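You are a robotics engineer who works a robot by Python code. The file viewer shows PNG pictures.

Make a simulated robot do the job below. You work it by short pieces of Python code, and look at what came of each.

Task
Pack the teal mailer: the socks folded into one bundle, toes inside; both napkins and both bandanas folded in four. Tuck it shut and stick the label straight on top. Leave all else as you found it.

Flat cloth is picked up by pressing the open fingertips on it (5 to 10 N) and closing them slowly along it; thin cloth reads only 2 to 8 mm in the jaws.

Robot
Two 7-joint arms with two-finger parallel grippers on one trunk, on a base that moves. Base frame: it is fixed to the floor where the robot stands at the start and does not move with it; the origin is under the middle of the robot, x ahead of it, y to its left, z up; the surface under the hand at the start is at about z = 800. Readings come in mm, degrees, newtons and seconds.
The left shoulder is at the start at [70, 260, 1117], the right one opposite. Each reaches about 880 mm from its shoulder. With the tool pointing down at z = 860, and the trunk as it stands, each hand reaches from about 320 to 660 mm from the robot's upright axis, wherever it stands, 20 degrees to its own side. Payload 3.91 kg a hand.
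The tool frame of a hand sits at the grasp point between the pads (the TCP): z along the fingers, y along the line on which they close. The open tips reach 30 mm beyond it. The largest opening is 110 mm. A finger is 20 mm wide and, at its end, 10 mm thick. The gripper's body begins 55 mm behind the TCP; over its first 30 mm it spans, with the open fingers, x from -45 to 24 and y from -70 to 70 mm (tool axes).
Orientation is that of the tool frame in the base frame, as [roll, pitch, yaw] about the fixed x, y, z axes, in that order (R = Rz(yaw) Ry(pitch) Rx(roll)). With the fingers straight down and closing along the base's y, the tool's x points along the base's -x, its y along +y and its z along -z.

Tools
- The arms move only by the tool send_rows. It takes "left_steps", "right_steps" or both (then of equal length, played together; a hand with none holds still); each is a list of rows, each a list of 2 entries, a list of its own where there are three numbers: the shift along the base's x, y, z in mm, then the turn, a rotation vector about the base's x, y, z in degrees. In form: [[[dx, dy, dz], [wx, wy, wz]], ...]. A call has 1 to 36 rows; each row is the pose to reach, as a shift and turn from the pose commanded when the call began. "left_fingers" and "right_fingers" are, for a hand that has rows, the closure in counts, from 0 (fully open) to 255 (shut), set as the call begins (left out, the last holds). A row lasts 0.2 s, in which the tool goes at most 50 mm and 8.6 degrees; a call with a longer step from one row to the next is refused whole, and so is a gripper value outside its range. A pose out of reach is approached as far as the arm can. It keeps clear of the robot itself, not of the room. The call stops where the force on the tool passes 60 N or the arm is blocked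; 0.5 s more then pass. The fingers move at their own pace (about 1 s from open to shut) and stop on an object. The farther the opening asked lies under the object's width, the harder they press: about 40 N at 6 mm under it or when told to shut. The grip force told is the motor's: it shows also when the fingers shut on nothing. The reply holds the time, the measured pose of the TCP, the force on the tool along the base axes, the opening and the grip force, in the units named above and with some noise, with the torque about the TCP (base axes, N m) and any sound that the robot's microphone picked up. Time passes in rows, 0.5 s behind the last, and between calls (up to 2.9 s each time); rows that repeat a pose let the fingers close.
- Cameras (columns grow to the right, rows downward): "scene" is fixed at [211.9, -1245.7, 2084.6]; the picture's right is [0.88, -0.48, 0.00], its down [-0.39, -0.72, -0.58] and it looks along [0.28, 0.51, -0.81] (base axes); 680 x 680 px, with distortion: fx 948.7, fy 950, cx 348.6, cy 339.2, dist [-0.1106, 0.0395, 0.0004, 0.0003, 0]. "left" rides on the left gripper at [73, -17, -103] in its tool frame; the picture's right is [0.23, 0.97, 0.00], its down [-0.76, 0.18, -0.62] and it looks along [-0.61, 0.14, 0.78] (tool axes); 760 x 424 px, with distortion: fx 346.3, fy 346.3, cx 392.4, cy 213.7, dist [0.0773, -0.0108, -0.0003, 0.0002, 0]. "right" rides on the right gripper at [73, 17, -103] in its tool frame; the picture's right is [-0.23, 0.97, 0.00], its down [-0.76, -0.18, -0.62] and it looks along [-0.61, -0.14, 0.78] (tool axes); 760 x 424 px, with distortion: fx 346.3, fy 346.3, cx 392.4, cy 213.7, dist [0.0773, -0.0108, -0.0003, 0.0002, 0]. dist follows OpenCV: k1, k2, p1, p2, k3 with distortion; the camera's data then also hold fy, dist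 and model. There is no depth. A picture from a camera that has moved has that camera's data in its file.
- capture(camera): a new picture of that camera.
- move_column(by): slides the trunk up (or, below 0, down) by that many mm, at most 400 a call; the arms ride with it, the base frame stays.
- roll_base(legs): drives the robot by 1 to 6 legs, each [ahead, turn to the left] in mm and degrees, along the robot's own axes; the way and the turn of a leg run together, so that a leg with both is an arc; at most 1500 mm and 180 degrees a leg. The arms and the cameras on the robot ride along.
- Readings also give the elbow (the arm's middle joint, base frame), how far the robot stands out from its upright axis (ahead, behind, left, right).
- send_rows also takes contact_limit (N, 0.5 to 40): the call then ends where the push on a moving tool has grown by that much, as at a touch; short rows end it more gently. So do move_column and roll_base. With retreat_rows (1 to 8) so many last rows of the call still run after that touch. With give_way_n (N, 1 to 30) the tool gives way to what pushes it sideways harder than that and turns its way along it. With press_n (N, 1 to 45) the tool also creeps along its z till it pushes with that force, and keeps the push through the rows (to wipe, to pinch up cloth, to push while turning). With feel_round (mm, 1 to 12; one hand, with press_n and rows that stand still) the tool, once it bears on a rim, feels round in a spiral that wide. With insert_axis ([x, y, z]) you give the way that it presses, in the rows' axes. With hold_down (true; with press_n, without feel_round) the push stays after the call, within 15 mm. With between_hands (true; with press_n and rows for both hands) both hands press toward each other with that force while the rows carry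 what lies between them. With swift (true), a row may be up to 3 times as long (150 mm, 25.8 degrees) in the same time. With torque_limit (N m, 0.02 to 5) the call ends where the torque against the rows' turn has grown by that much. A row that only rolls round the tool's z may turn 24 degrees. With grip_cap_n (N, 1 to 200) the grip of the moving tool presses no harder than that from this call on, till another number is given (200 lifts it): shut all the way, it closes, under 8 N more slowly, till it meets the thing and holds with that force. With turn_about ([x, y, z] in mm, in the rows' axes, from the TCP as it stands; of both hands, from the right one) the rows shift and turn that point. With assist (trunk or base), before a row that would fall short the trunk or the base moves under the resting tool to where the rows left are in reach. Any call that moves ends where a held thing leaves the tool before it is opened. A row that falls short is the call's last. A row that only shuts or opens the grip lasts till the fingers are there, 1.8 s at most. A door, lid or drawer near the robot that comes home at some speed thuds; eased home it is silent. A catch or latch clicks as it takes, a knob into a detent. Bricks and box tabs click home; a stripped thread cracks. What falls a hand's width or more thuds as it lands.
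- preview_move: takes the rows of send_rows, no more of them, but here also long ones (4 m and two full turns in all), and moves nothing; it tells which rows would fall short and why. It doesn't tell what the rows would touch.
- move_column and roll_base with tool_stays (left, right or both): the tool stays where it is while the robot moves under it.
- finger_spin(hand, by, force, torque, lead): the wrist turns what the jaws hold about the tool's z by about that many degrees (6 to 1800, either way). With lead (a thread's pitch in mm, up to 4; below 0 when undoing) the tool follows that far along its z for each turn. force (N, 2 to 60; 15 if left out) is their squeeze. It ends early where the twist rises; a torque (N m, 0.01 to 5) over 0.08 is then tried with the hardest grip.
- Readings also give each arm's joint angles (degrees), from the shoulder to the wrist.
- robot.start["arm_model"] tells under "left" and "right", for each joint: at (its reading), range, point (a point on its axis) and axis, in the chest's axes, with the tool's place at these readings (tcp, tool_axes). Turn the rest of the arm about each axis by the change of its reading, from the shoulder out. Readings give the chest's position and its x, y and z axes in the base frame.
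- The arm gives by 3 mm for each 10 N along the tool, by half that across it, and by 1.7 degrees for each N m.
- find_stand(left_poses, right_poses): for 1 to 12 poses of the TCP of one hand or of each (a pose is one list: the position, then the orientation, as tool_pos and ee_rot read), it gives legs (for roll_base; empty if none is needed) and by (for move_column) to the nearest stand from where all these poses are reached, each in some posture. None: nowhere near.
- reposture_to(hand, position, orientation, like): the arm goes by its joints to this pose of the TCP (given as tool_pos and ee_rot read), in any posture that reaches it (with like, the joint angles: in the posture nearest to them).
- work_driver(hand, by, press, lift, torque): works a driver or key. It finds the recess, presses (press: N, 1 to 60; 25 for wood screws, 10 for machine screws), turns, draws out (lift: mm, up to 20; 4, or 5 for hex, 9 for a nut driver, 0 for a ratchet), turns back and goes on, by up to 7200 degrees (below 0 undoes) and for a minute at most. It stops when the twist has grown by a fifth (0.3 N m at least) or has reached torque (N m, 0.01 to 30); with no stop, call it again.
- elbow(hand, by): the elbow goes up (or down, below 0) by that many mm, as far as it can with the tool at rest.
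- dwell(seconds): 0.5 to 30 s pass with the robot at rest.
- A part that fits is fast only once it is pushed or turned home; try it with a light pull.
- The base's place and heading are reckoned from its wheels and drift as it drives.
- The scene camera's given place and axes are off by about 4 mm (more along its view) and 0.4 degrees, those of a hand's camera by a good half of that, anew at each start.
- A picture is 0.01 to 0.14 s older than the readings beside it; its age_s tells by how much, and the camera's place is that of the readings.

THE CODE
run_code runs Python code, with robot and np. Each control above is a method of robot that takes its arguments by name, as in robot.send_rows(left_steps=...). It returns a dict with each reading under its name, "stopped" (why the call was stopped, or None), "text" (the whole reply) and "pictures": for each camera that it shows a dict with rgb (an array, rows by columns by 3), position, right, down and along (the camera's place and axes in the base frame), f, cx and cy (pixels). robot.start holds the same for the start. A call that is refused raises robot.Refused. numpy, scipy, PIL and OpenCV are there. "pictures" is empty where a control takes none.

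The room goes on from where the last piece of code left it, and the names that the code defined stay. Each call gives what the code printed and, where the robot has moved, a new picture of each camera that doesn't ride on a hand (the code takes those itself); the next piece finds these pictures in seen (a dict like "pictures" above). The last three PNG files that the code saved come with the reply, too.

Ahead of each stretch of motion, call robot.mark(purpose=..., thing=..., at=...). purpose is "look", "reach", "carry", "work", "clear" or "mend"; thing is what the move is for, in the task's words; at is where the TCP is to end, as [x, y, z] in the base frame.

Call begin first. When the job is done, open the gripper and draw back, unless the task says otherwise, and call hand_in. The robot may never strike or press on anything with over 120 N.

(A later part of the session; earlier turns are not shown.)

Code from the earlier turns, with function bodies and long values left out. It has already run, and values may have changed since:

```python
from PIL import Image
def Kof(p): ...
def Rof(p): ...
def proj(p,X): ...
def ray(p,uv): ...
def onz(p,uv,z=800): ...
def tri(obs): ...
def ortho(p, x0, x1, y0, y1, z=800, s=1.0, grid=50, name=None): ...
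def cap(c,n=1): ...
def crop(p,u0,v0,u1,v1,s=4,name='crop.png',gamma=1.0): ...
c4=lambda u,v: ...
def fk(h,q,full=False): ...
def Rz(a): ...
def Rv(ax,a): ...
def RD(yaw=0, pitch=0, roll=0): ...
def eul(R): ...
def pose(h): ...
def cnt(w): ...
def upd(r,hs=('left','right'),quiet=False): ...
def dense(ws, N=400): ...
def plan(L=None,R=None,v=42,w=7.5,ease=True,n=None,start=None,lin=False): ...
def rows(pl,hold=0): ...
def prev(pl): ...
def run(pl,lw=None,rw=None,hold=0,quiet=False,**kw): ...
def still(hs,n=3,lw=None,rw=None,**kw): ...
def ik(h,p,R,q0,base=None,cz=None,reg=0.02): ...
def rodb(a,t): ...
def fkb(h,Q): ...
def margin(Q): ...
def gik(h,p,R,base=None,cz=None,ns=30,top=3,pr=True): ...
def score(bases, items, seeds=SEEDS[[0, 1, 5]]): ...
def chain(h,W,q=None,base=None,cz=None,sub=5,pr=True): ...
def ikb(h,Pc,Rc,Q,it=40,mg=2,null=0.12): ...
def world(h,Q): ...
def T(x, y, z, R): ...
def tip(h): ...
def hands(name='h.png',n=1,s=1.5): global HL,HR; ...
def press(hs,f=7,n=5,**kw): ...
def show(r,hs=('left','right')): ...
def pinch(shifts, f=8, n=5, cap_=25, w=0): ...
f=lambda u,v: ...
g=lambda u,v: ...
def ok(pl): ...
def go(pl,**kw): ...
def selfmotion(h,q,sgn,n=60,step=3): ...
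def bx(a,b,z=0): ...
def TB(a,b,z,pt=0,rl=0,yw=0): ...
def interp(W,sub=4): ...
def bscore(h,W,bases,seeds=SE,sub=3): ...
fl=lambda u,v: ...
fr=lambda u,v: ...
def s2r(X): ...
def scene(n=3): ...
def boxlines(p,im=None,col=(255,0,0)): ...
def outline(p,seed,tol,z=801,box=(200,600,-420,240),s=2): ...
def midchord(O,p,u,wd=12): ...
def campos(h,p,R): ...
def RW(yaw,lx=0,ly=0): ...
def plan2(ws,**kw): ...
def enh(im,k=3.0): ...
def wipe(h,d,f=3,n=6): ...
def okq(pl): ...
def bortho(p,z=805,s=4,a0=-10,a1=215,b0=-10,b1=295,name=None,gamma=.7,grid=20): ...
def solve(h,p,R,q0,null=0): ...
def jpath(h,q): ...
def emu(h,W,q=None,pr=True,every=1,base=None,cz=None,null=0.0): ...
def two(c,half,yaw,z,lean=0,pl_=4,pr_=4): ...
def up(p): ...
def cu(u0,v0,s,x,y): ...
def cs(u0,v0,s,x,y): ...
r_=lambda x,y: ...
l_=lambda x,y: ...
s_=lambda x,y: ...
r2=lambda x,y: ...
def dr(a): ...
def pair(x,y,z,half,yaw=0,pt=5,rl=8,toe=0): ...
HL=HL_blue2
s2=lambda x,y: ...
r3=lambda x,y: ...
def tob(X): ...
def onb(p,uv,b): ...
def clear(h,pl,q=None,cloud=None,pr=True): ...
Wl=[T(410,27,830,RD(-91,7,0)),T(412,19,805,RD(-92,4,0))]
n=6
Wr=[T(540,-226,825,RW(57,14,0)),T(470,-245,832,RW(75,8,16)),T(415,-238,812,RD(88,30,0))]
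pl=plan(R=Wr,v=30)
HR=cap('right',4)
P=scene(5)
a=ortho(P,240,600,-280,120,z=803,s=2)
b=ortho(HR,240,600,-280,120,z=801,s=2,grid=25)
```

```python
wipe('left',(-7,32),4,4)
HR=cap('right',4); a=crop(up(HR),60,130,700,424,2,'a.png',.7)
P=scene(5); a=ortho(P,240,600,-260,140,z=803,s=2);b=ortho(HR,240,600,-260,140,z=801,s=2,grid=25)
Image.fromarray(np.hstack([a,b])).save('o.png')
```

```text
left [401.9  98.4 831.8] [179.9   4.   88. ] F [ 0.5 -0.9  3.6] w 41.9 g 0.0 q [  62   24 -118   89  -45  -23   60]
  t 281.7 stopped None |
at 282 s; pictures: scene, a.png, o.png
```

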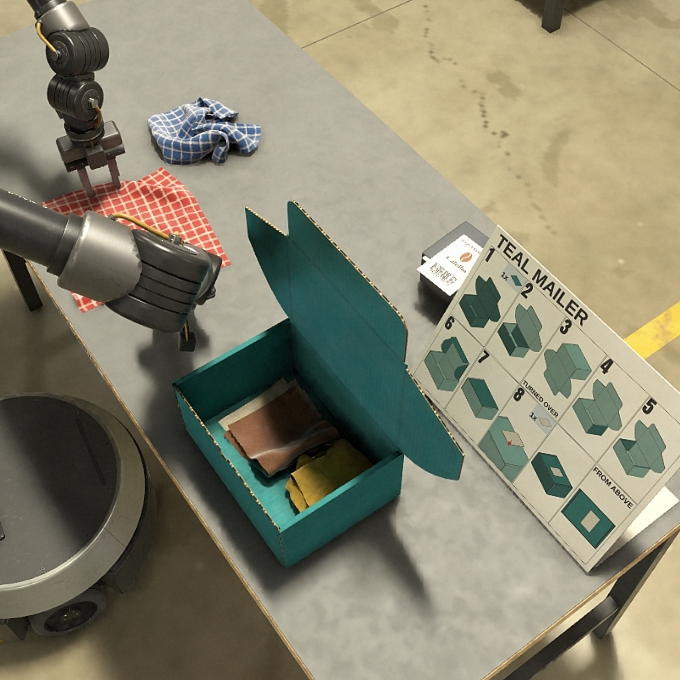

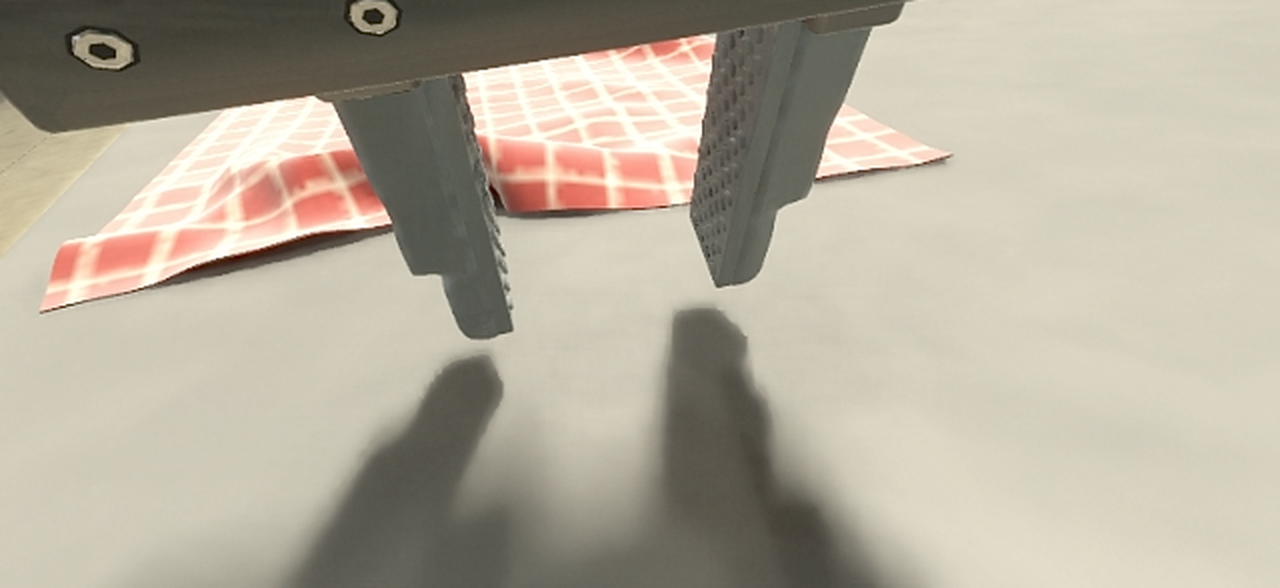

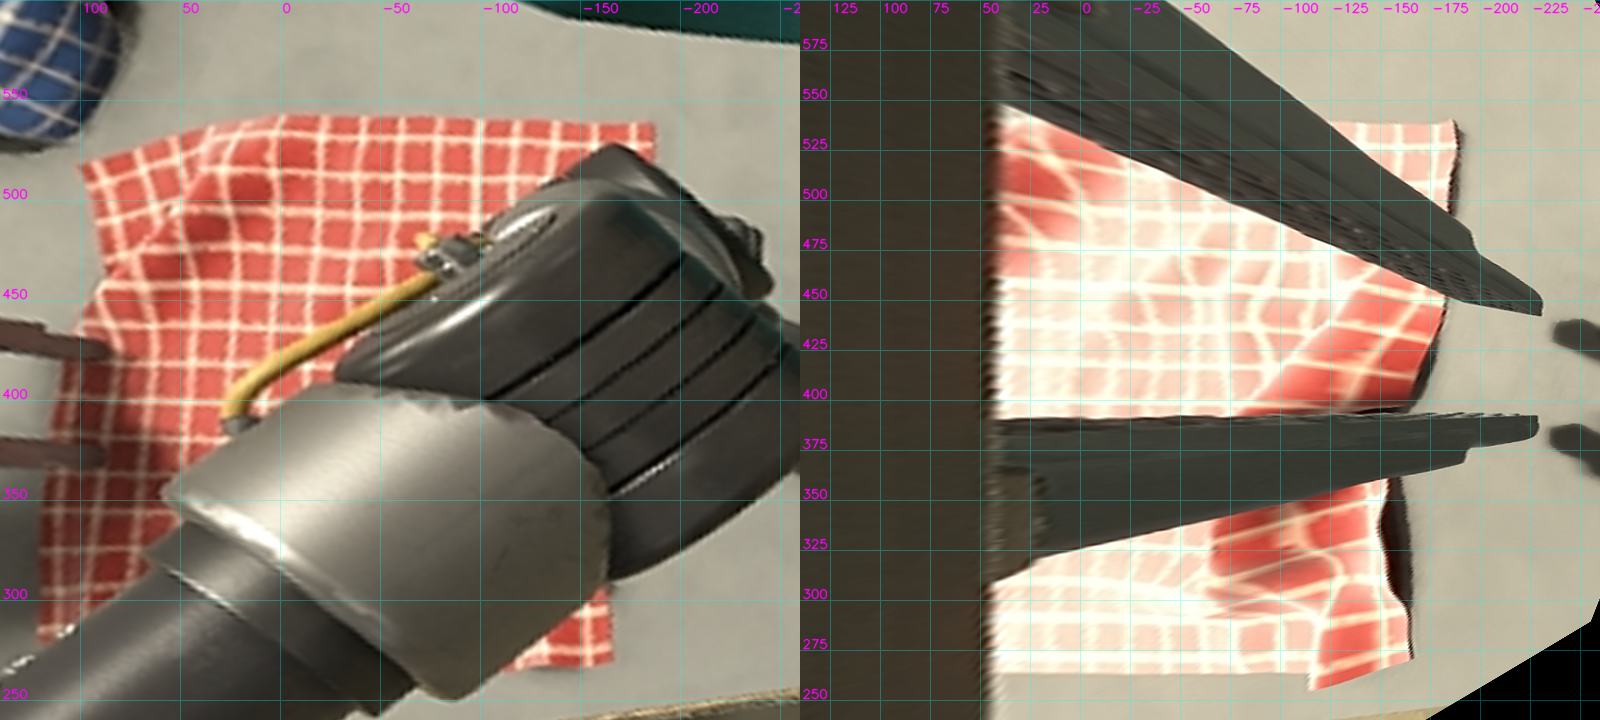

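```python
Wr=[T(406,-190,835,RD(89,16,0)),T(401,-150,828,RD(90,6,0)),T(401,-152,805,RD(90,4,0))]
pl=plan(R=Wr,v=25)
robot.mark(purpose='reach',thing='red bandana',at=Wr[-1][0].round().tolist())
go(pl)
press(('left','right'),8,4)
hands(n=2)
```

```text
right [ 400.8 -153.7  834.8] [179.6   3.8 -89.9] F [0.1 0.1 0.7] w 41.9 g 0.1 q [  64    6 -122   81  -48  -20   73]
  t 283.5 stopped None | 
  left [401.7  98.4 831.7] [180.    3.9  88. ] F [ 0.7 -0.1  6.5] w 41.9 g 0.0 q [  61   24 -118   89  -45  -23   59]
  right [ 400.6 -153.8  831.3] [179.9   3.7 -89.9] F [-1.2 -0.9  9.6] w 41.9 g 0.1 q [  63    6 -122   80  -47  -20   73]
  t 284.6 stopped None | 
   tips [array([401.6,  96.4, 801.1]), array([ 400.5, -151.9,  800.7])]
at 285 s; pictures: scene, h.png
```

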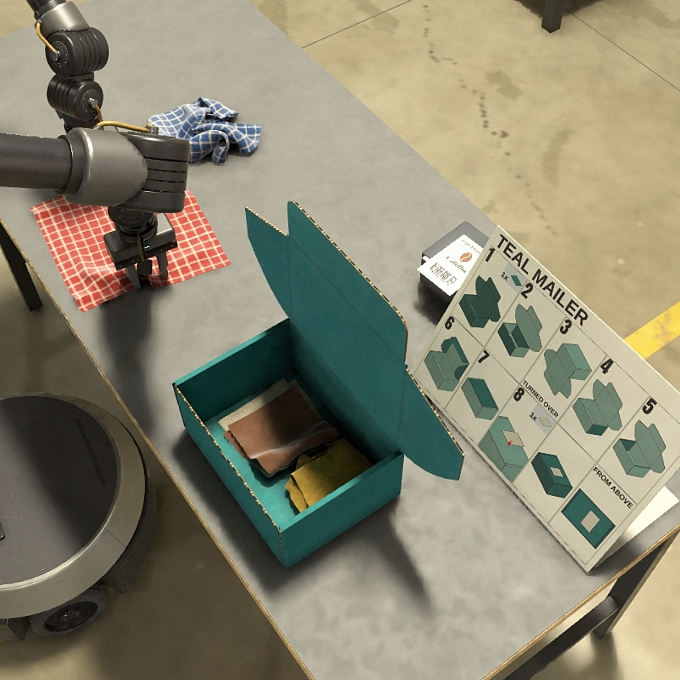

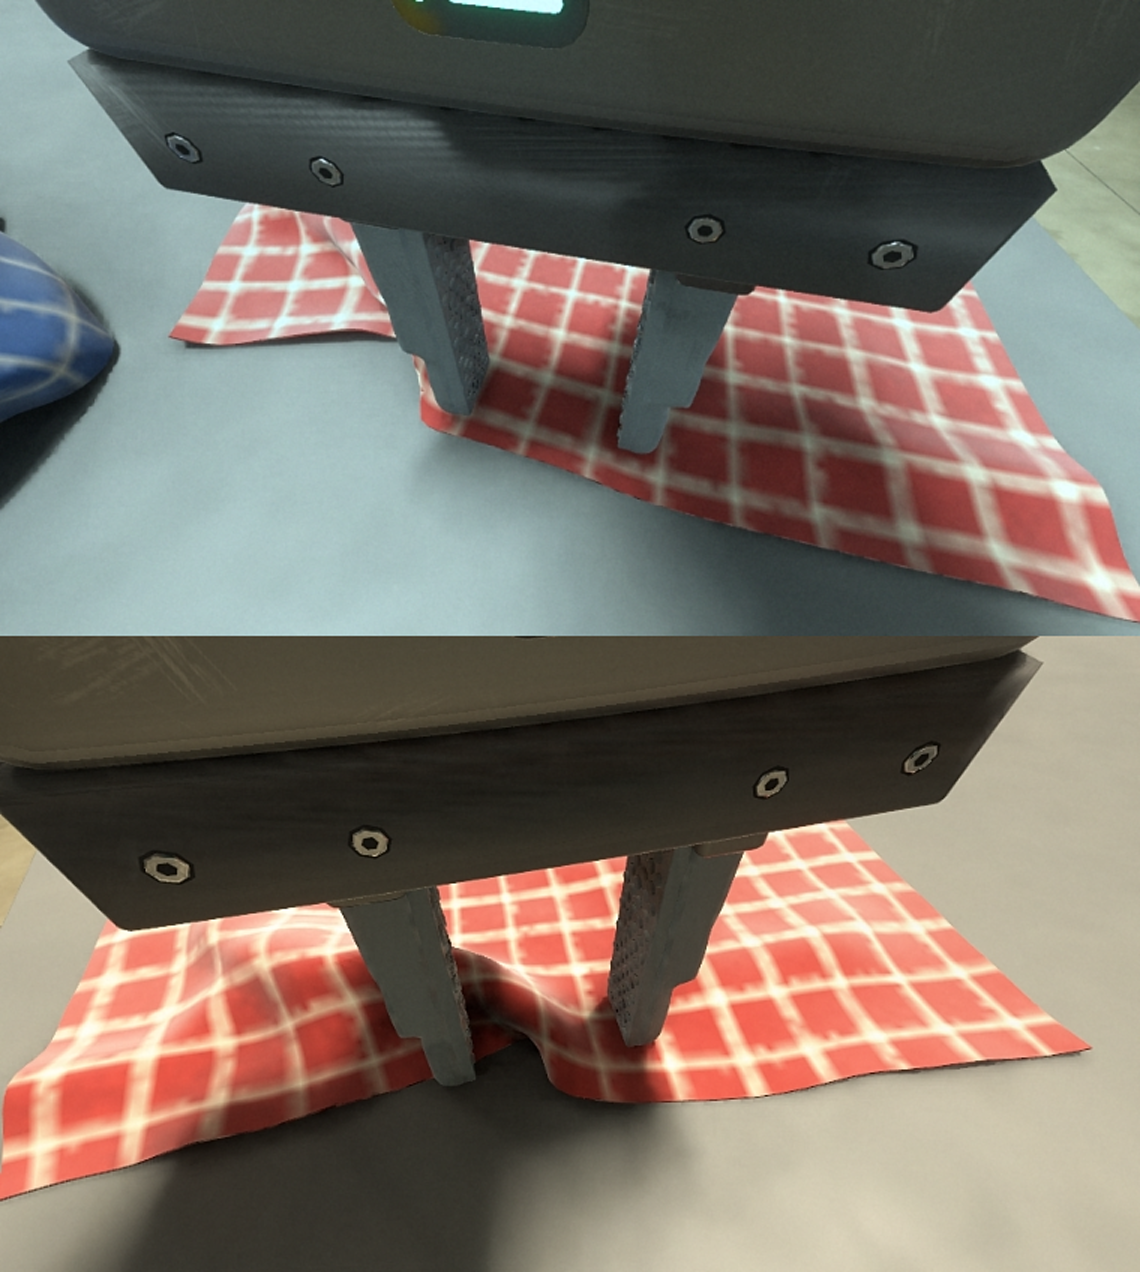

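```python
press(('left','right'),8,3,lw=0,rw=0,grip_cap_n=25)
hands(n=2)
```

```text
left [401.5  98.3 831.7] [179.7   3.7  88. ] F [0.6 0.1 8.9] w 2.0 g 25.2 q [  61   24 -118   89  -45  -24   59]
  right [ 400.5 -153.1  831.4] [179.8   3.7 -89.9] F [-1.4  0.   7.8] w 2.0 g 24.3 q [  63    6 -122   80  -48  -20   73]
  t 287.3 stopped None | 
   tips [array([401.6,  96.4, 801.1]), array([ 400.4, -151.2,  800.8])]
at 287 s; pictures: scene, h.png
```

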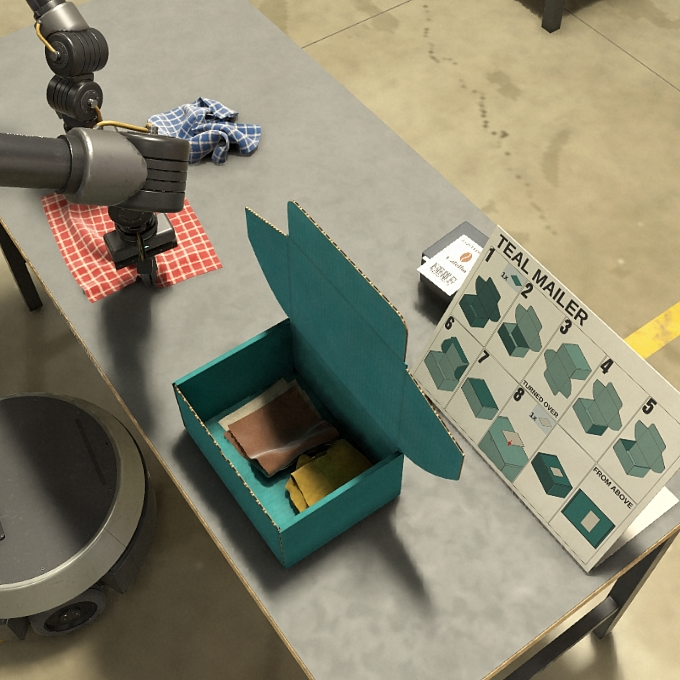

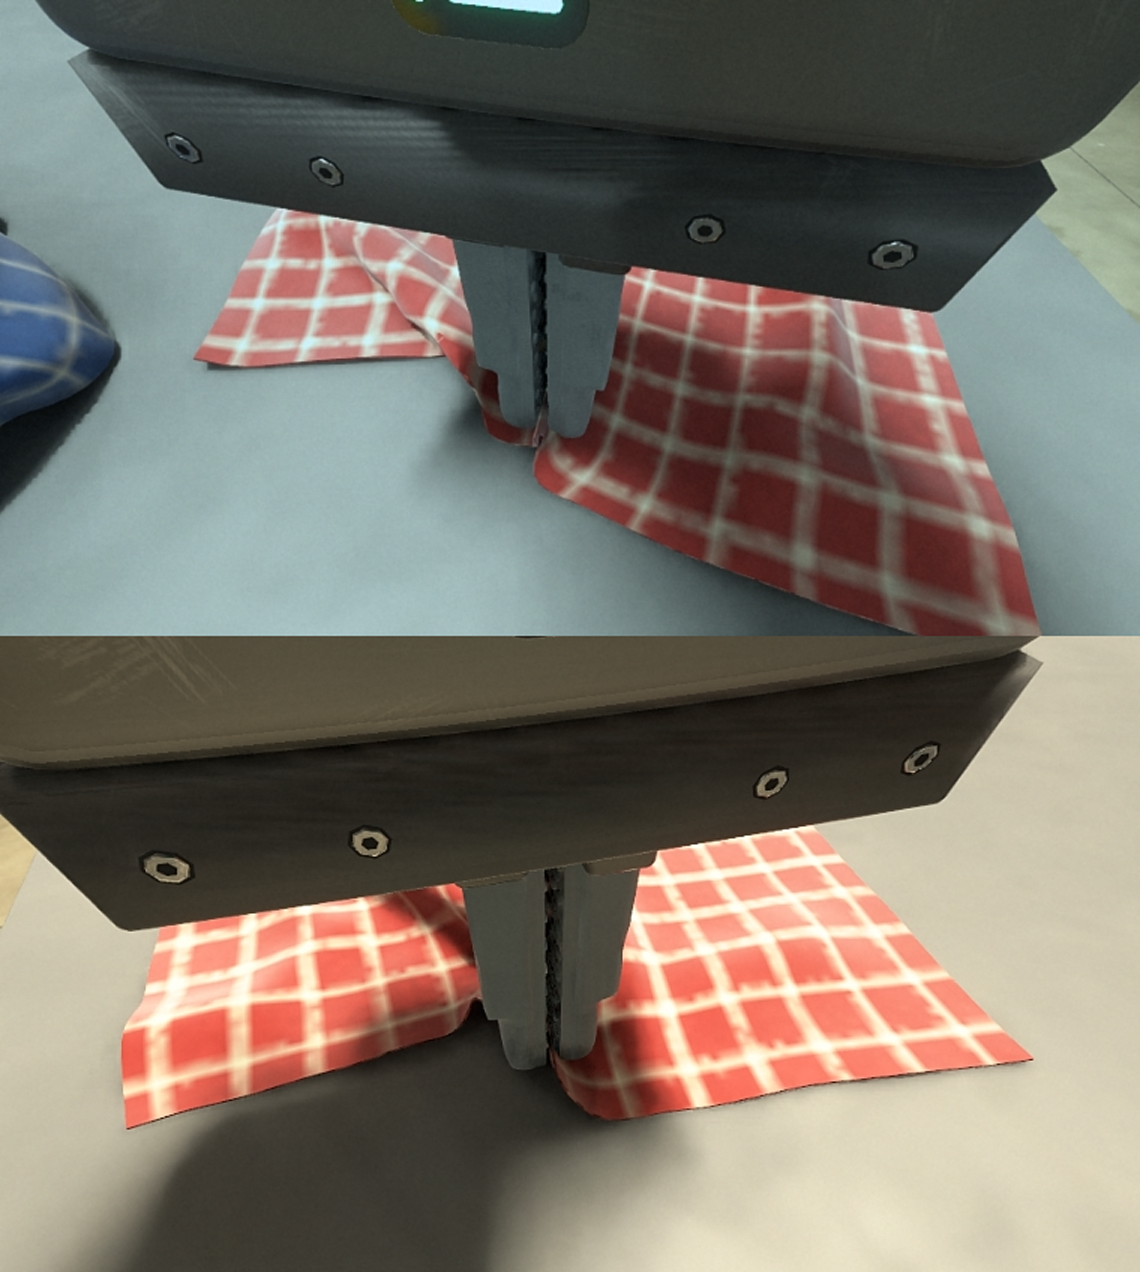

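```python
ws=[two((405,-32),124,0,840),two((435,-70),124.5,0,915,4),two((468,-105),124.5,0,932,8)]
pl=plan2(ws,v=26); clear('right',pl)
robot.mark(purpose='work',thing='red bandana',at=ws[-1][1][0].round().tolist())
go(pl,hold=2)
hands(n=2)
P=scene(3); crop(P,80,130,280,330,5,'a.png',.8)
```

```text
right clear fore,wrist,neck,body,cam [87. 69. 77. 67. 71.] err 0.0
  left [464.1  22.4 960. ] [172.3   4.1  89.4] F [0.  0.4 0. ] w 2.0 g 24.3 q [  75   17 -111   99  -61  -25   79]
  right [ 464.1 -232.1  959.8] [-172.     3.9  -89.4] F [-0.2 -0.1  0.2] w 2.0 g 24.2 q [  79   21 -118  102  -54  -24   76]
  t 289.6 stopped None |
at 290 s; pictures: scene, h.png, a.png
```

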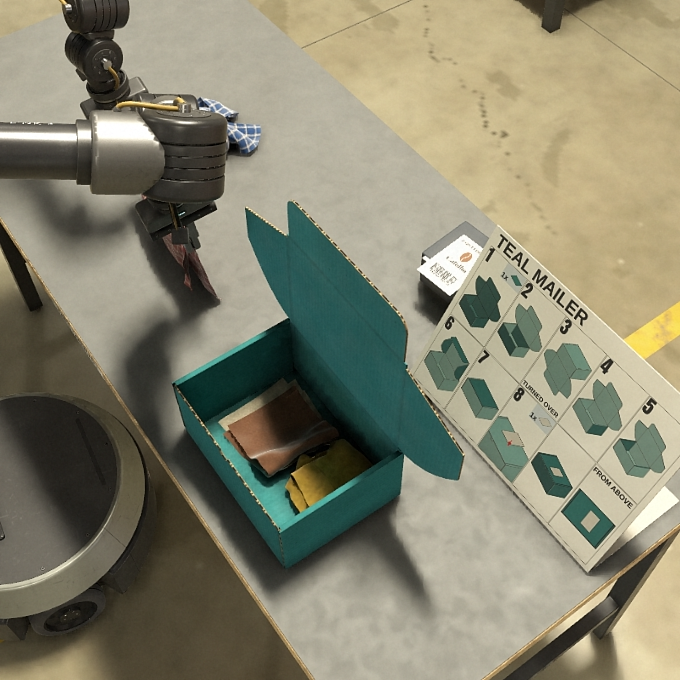

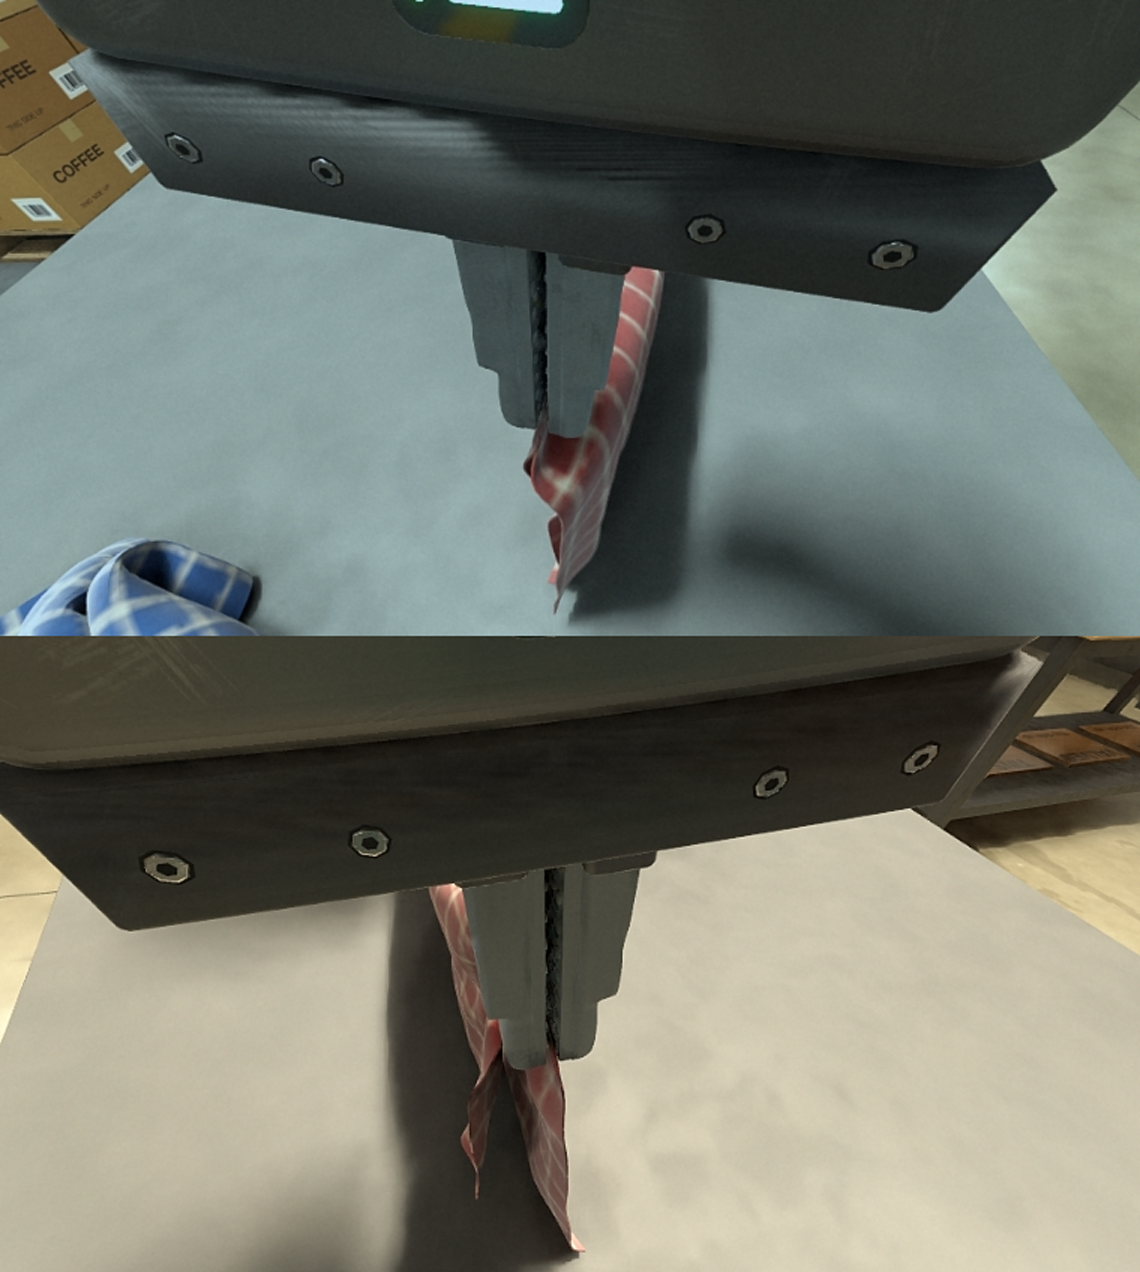

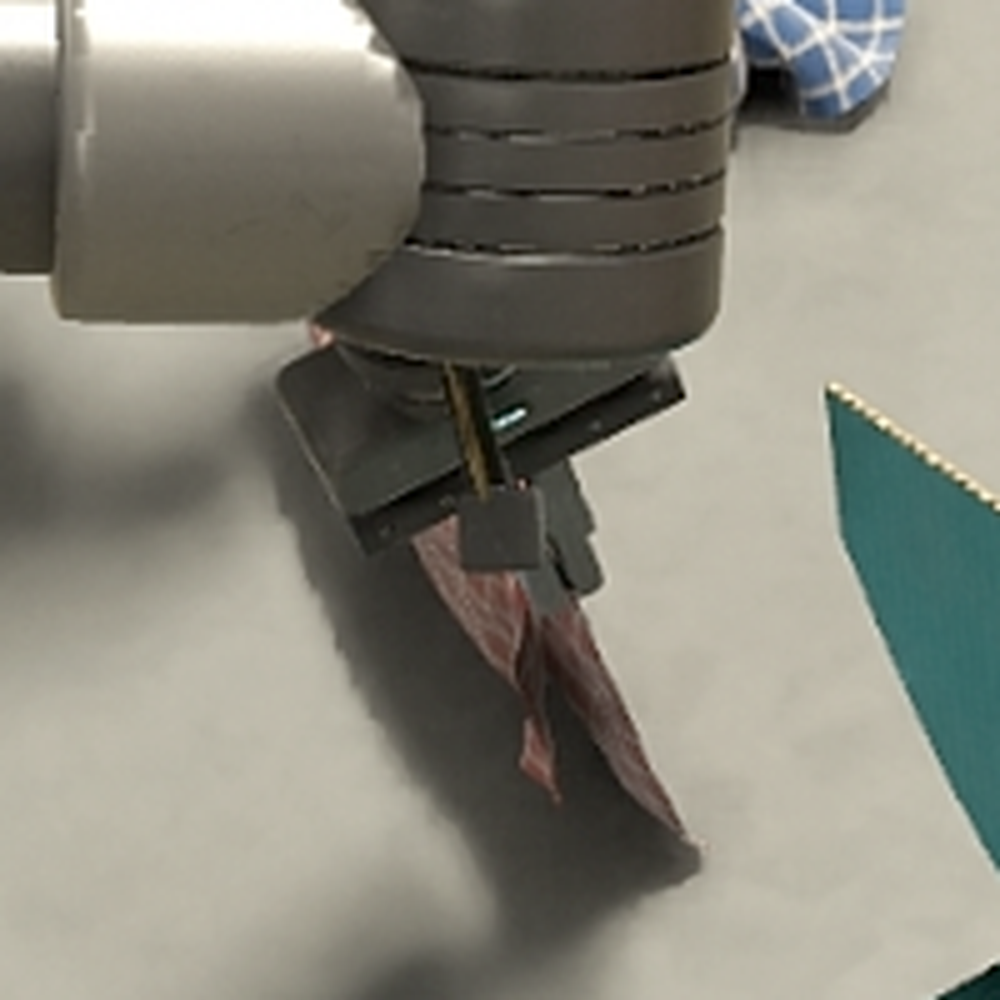

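```python
s3=lambda x,y:cs(80,130,5,x,y)
print(tri([(HR,fr(584,1251)),(P,s3(704,848))]),tri([(HR,fr(477,1197)),(P,s3(560,802))]))
print(onz(HL,[fl(555,612),fl(548,580)],815))
```

```text
(array([ 488.5, -260.5,  814.7]), [array([ 0.9, -0.3]), array([ 0.3, -0.1])]) (array([ 447. , -241. ,  842.2]), [array([0.1, 0. ]), array([0. , 0.1])])
[[473.6  45.3 815. ]
 [479.2  34.4 815. ]]
at 290 s; pictures: none, as the robot has not moved
```

```python
ws=[two((460,-105),124.5,0,916,13),two((438,-105),124.5,0,897,20),two((396,-105),124.5,0,858,28),two((354,-105),124.5,0,823,36),two((340,-105),124.5,0,812,38)]
pl=plan2(ws,v=20)
robot.mark(purpose='work',thing='red bandana',at=ws[-1][1][0].round().tolist())
go(pl)
hands(n=2)
P=scene(4); ortho(P,240,560,-300,100,z=804,s=2.6,name='o.png')
```

```text
left [321.7  20.6 835.7] [141.9   3.1  87.6] F [-0.2  0.5  0.1] w 2.0 g 24.4 q [  55    4 -142  101  -32  -82   84]
  right [ 321.7 -231.6  835.3] [-142.1    3.3  -87.4] F [-0.2 -0.6  0.6] w 2.0 g 24.1 q [  44   19 -146  101   65  -73  -11]
  t 293.3 stopped None |
at 294 s; pictures: scene, h.png, o.png
```

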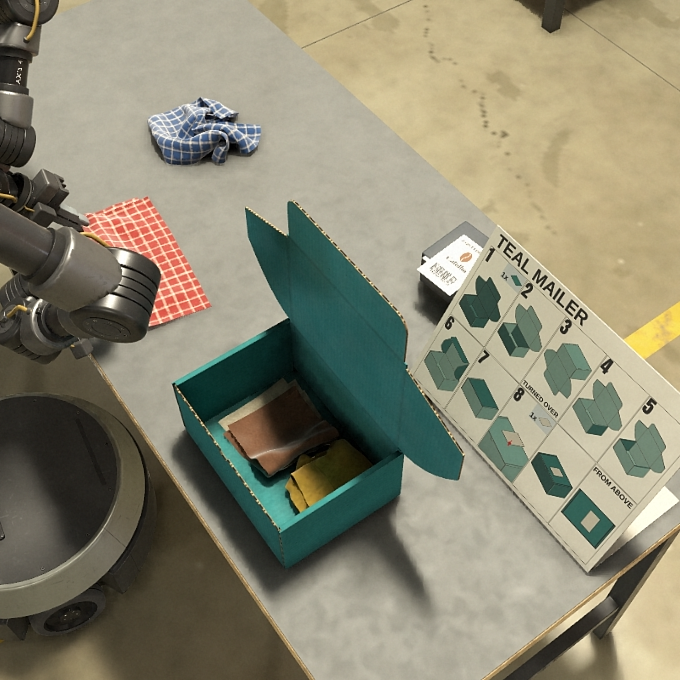

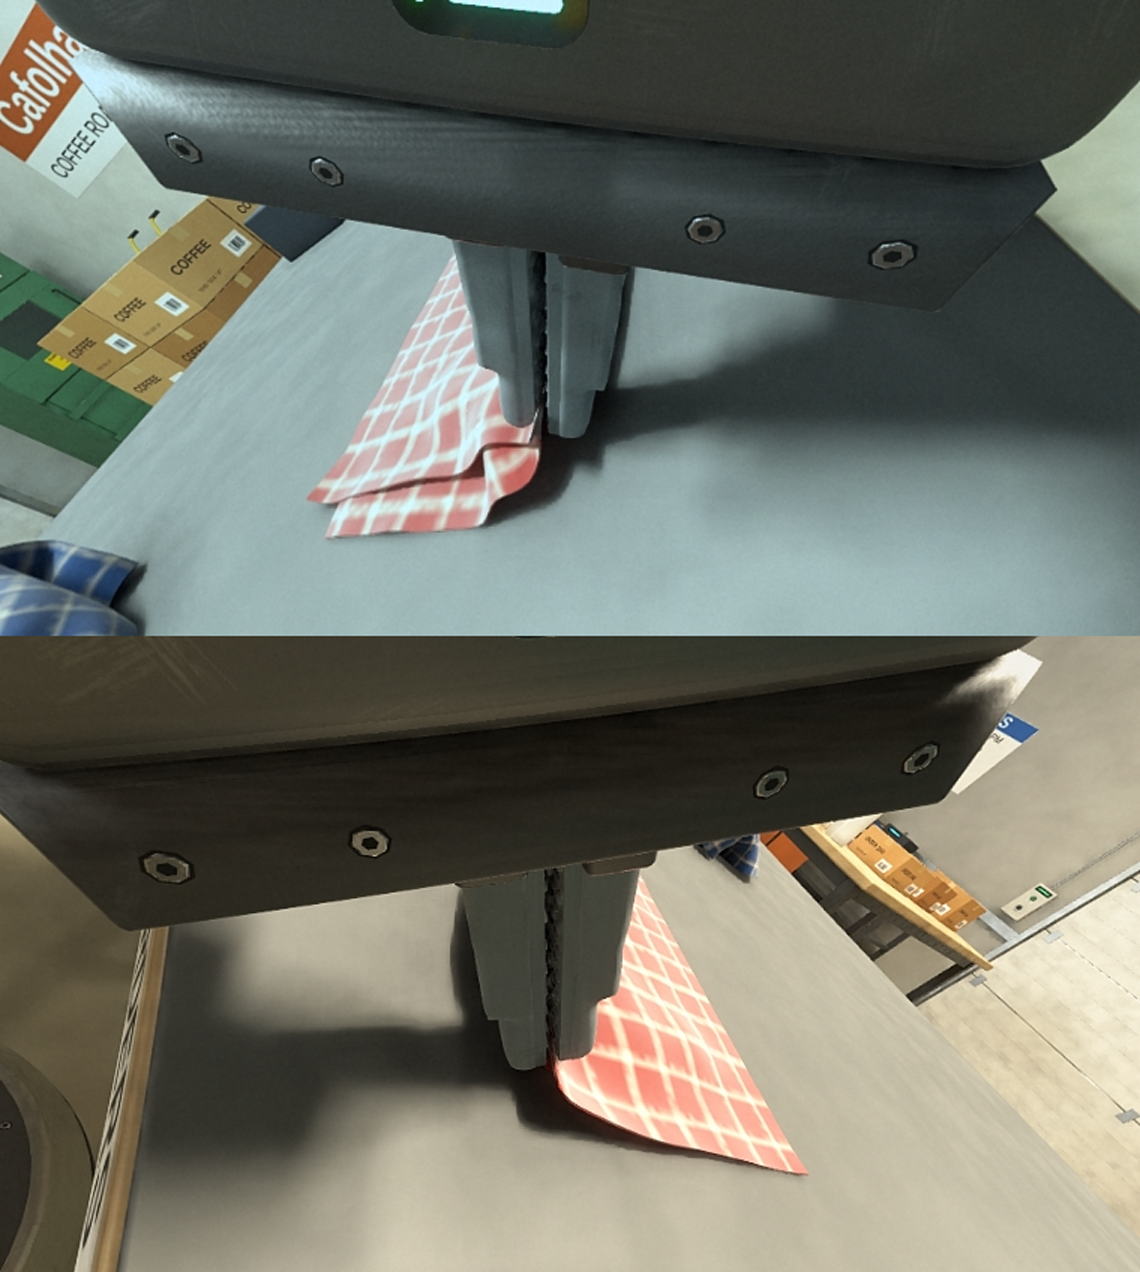

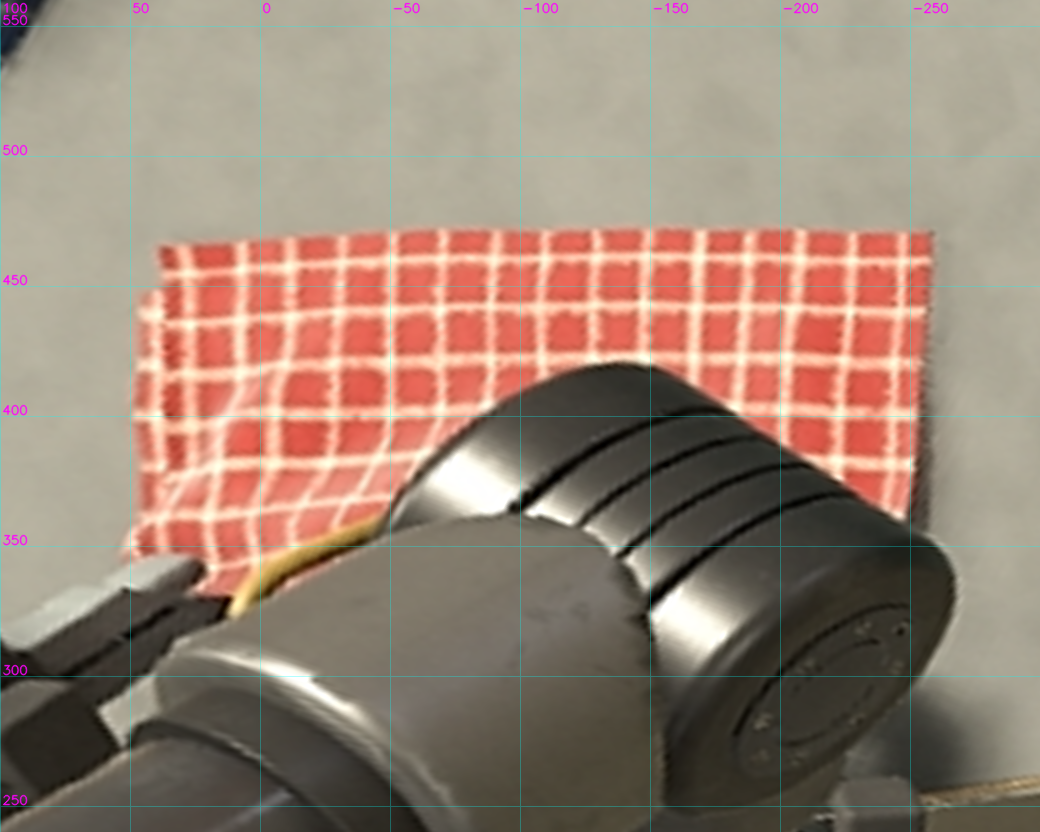

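```python
w0=two((326,-105),124.5,0,830,36)
Wr=[w0[1],T(325,-222,862,RW(82,22,10)),T(350,-170,872,RW(45,6,14)),T(362,-125,866,RD(3,2,5))]
Wl=[w0[0],T(330,40,862,RW(-86,24,-6)),T(365,110,900,RW(-70,14,-12)),T(406,176,905,RW(-45,8,-12))]
pl=plan(L=Wl,R=Wr,v=35,w=8)
emu('right',pl['right'],every=2);emu('left',pl['left'],every=3); print(okq(pl))
```

```text
1 [  43   18 -146  104   76  -74  -23    0  296 -447 1140]
3 [  31   38 -100  118    5  -71   10    0  224 -553 1152]
5 [  20   33  -64  116  -59  -64   55    0  195 -524 1118]
7 [  23   27  -58  111  -76  -57   79    0  218 -493 1112]
9 [  26   22  -56  106  -83  -54   99    0  238 -461 1108]
11 [  33   19  -65  102  -83  -51  121    0  276 -440 1124]
13 [  39   15  -73   97  -83  -48  143    0  310 -414 1142]
15 [  44   11  -81   93  -83  -45  160    0  334 -388 1159]
1 [  53    8 -136  106  -35  -85   81    0  364  208 1182]
4 [  48   27 -108  117  -51  -71   74    0  330  323 1185]
7 [  52   38 -104  121  -48  -57   75    0  323  384 1225]
10 [  55   46 -101  120  -46  -44   78    0  307  427 1256]
13 [  57   50  -98  115  -48  -34   88    0  298  446 1275]
15 [  58   51  -97  112  -49  -30   93    0  297  450 1281]
OK
at 294 s; pictures: scene
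```

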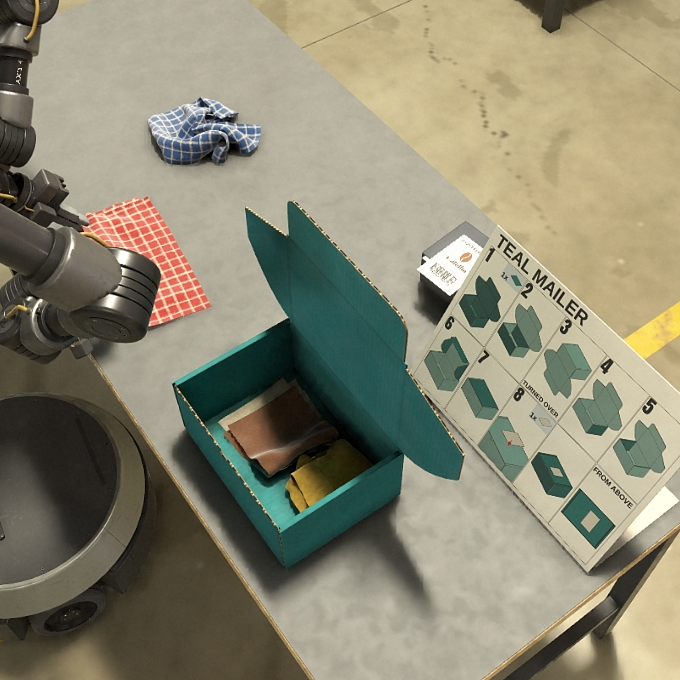

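```python
Wl=[w0[0],T(330,40,862,RW(-86,24,-6)),T(375,110,895,RW(-65,16,-12)),T(440,165,905,RW(-30,16,-8))]
pl=plan(L=Wl,R=Wr,v=35,w=8)
robot.mark(purpose='clear',thing='red bandana',at=Wr[-1][0].round().tolist())
still(('left','right'),1,lw=14,rw=14,grip_cap_n=200)
go(pl)
hands(n=3)
P=scene(5); a=ortho(P,280,520,-300,100,z=804,s=3);b=ortho(HR,280,520,-300,100,z=804,s=3)
Image.fromarray(np.vstack([a,b])).save('o.png')
```

```text
left [321.8  20.8 835.7] [141.9   3.1  87.6] F [-0.2  0.7  0.1] w 14.2 g 0.0 q [  55    4 -142  101  -32  -82   84]
  right [ 321.9 -231.6  835.4] [-142.2    3.3  -87.5] F [-0.1 -0.6  0.5] w 14.2 g 0.0 q [  44   19 -146  101   64  -73  -11]
  t 299.6 stopped None | 
  left [431.2 170.1 936.5] [179.2  17.8 149.8] F [-0.1  0.3  0.2] w 14.2 g 0.1 q [ 57  47 -97 112 -48 -40 108]
  right [ 360.8 -128.   896. ] [ 175.2    2.  -177.1] F [ 0.1 -0.3  0.6] w 14.2 g 0.1 q [ 48  12 -87  94 -80 -42 162]
  t 303.4 stopped None |
at 303 s; pictures: scene, h.png, o.png
```

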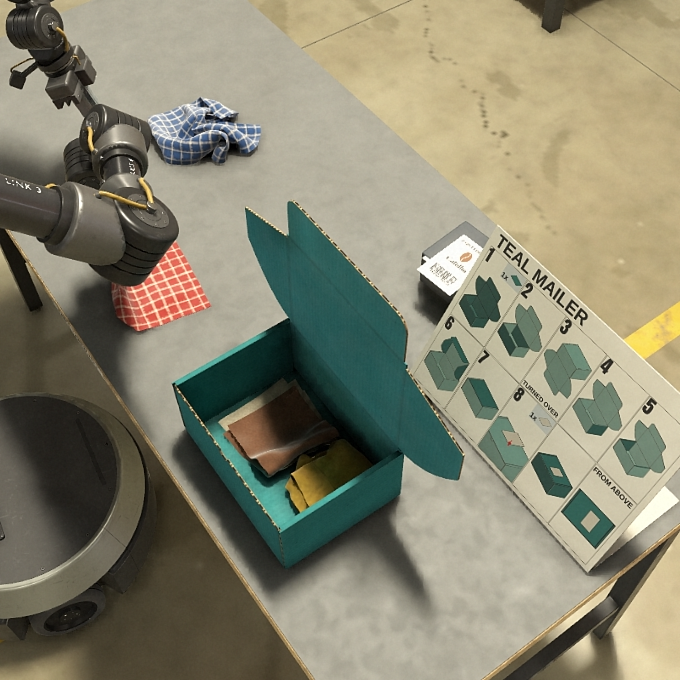

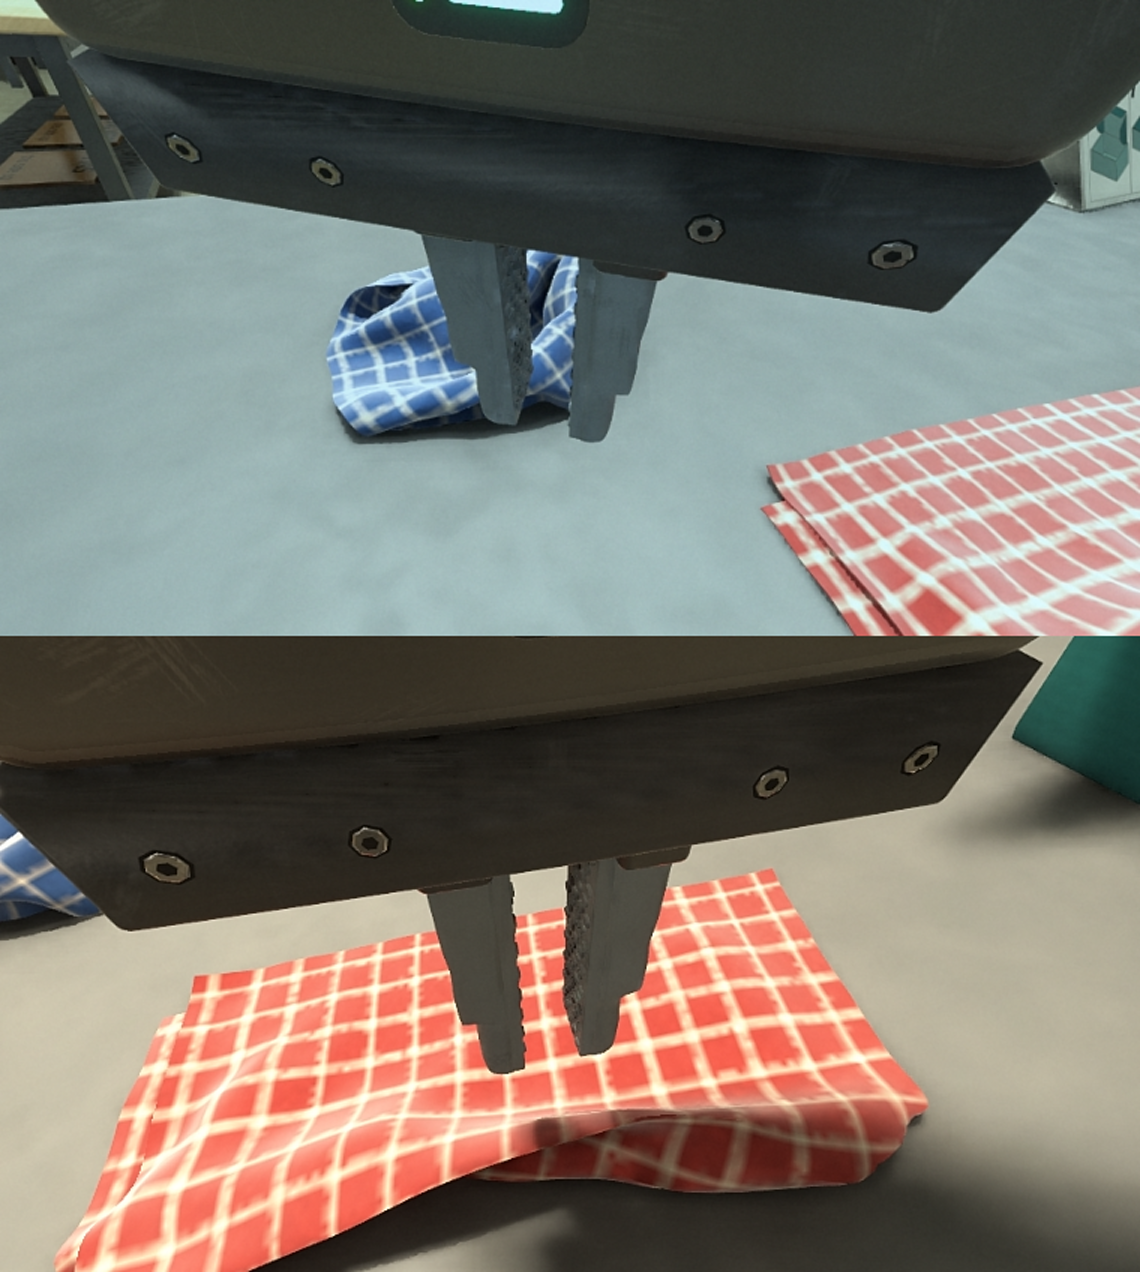

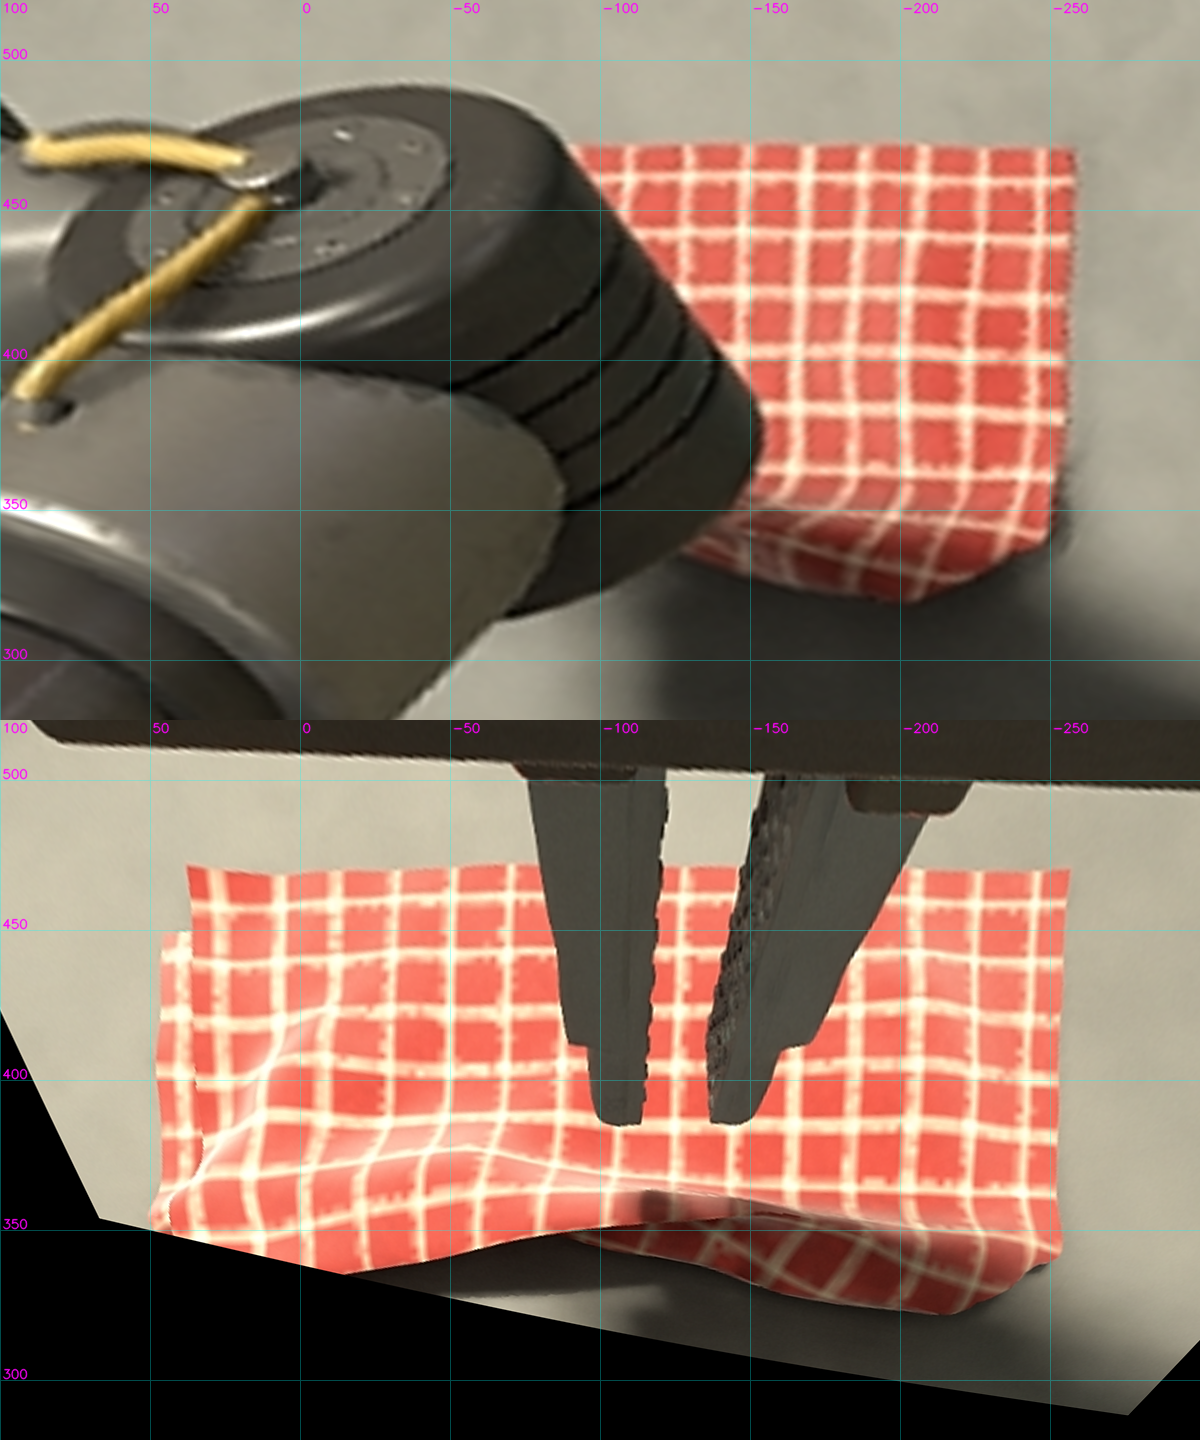

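```python
Wr=[T(392,-108,838,RD(-1,2,1)),T(396,-106,807,RD(-1,2,0))]
pl=plan(R=Wr,v=22); E=emu('right',pl['right'],pr=False); print(E[-1].round())
Wc=[T(396,-108,860,RD(0,2,2)),T(400,-150,950,RD(3,4,6)),TB(106,-140,1035,7,9),TB(112,-40,1058,8,10),TB(116,40,1050,7,11),TB(118,42,950,4,12)]
pc_={'right':interp([Wr[-1]]+Wc,4)}; emu('right',pc_['right'],q=E[-1,:7],every=4); clear('right',pc_,q=E[-1,:7])
robot.mark(purpose='reach',thing='red bandana',at=Wr[-1][0].round().tolist())
go(pl,rw=88,grip_cap_n=200)
press(('right',),8,5)
HR=cap('right',2); a=crop(up(HR),60,130,700,424,2,None)
press(('right',),8,3,rw=0,grip_cap_n=25)
HR=cap('right',2); b=crop(up(HR),60,130,700,424,2,None)
Image.fromarray(np.vstack([a,b])).save('a.png')
```

```text
[  47.    3.  -90.   72.  -70.  -41.  151.    0.  345. -335. 1165.]
1 [  47    3  -90   72  -70  -41  151    0  345 -335 1165]
5 [  50    6  -86   83  -80  -41  160    0  359 -353 1181]
9 [  61   16  -88  106  -84  -32  172    4  393 -419 1244]
13 [  69   44  -82  124  -81  -20  156    0  340 -586 1323]
17 [  69   59  -78  119  -77  -11  136    0  274 -652 1354]
21 [  68   66  -77  106  -74   -4  118    0  239 -675 1364]
25 [  59   60  -82   92  -64   -6  108    0  255 -654 1318]
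right clear fore,wrist,neck,body,cam [ 51.  48.  55.  47. 156.] err 3.9
  right [ 394.9 -105.7  837.2] [179.9   2.2 179.2] F [-0.2 -0.4  0.6] w 87.5 g 0.0 q [ 47   4 -91  72 -69 -41 152]
  t 304.9 stopped None | 
  right [ 395.4 -105.5  831.4] [180.    2.2 179.3] F [-0.3 -0.1  9.3] w 87.5 g 0.0 q [ 47   3 -92  71 -68 -40 150]
  t 306.3 stopped None | 
   tips [array([ 396.6, -105.5,  801. ])]
  right [ 395.3 -104.4  831.3] [179.7   2.  179.3] F [-0.6  1.6  8.2] w 3.0 g 25.0 q [ 47   3 -91  71 -68 -40 150]
  t 310.0 stopped None | 
   tips [array([ 396.3, -104.3,  801. ])]
at 310 s; pictures: scene, a.png
```

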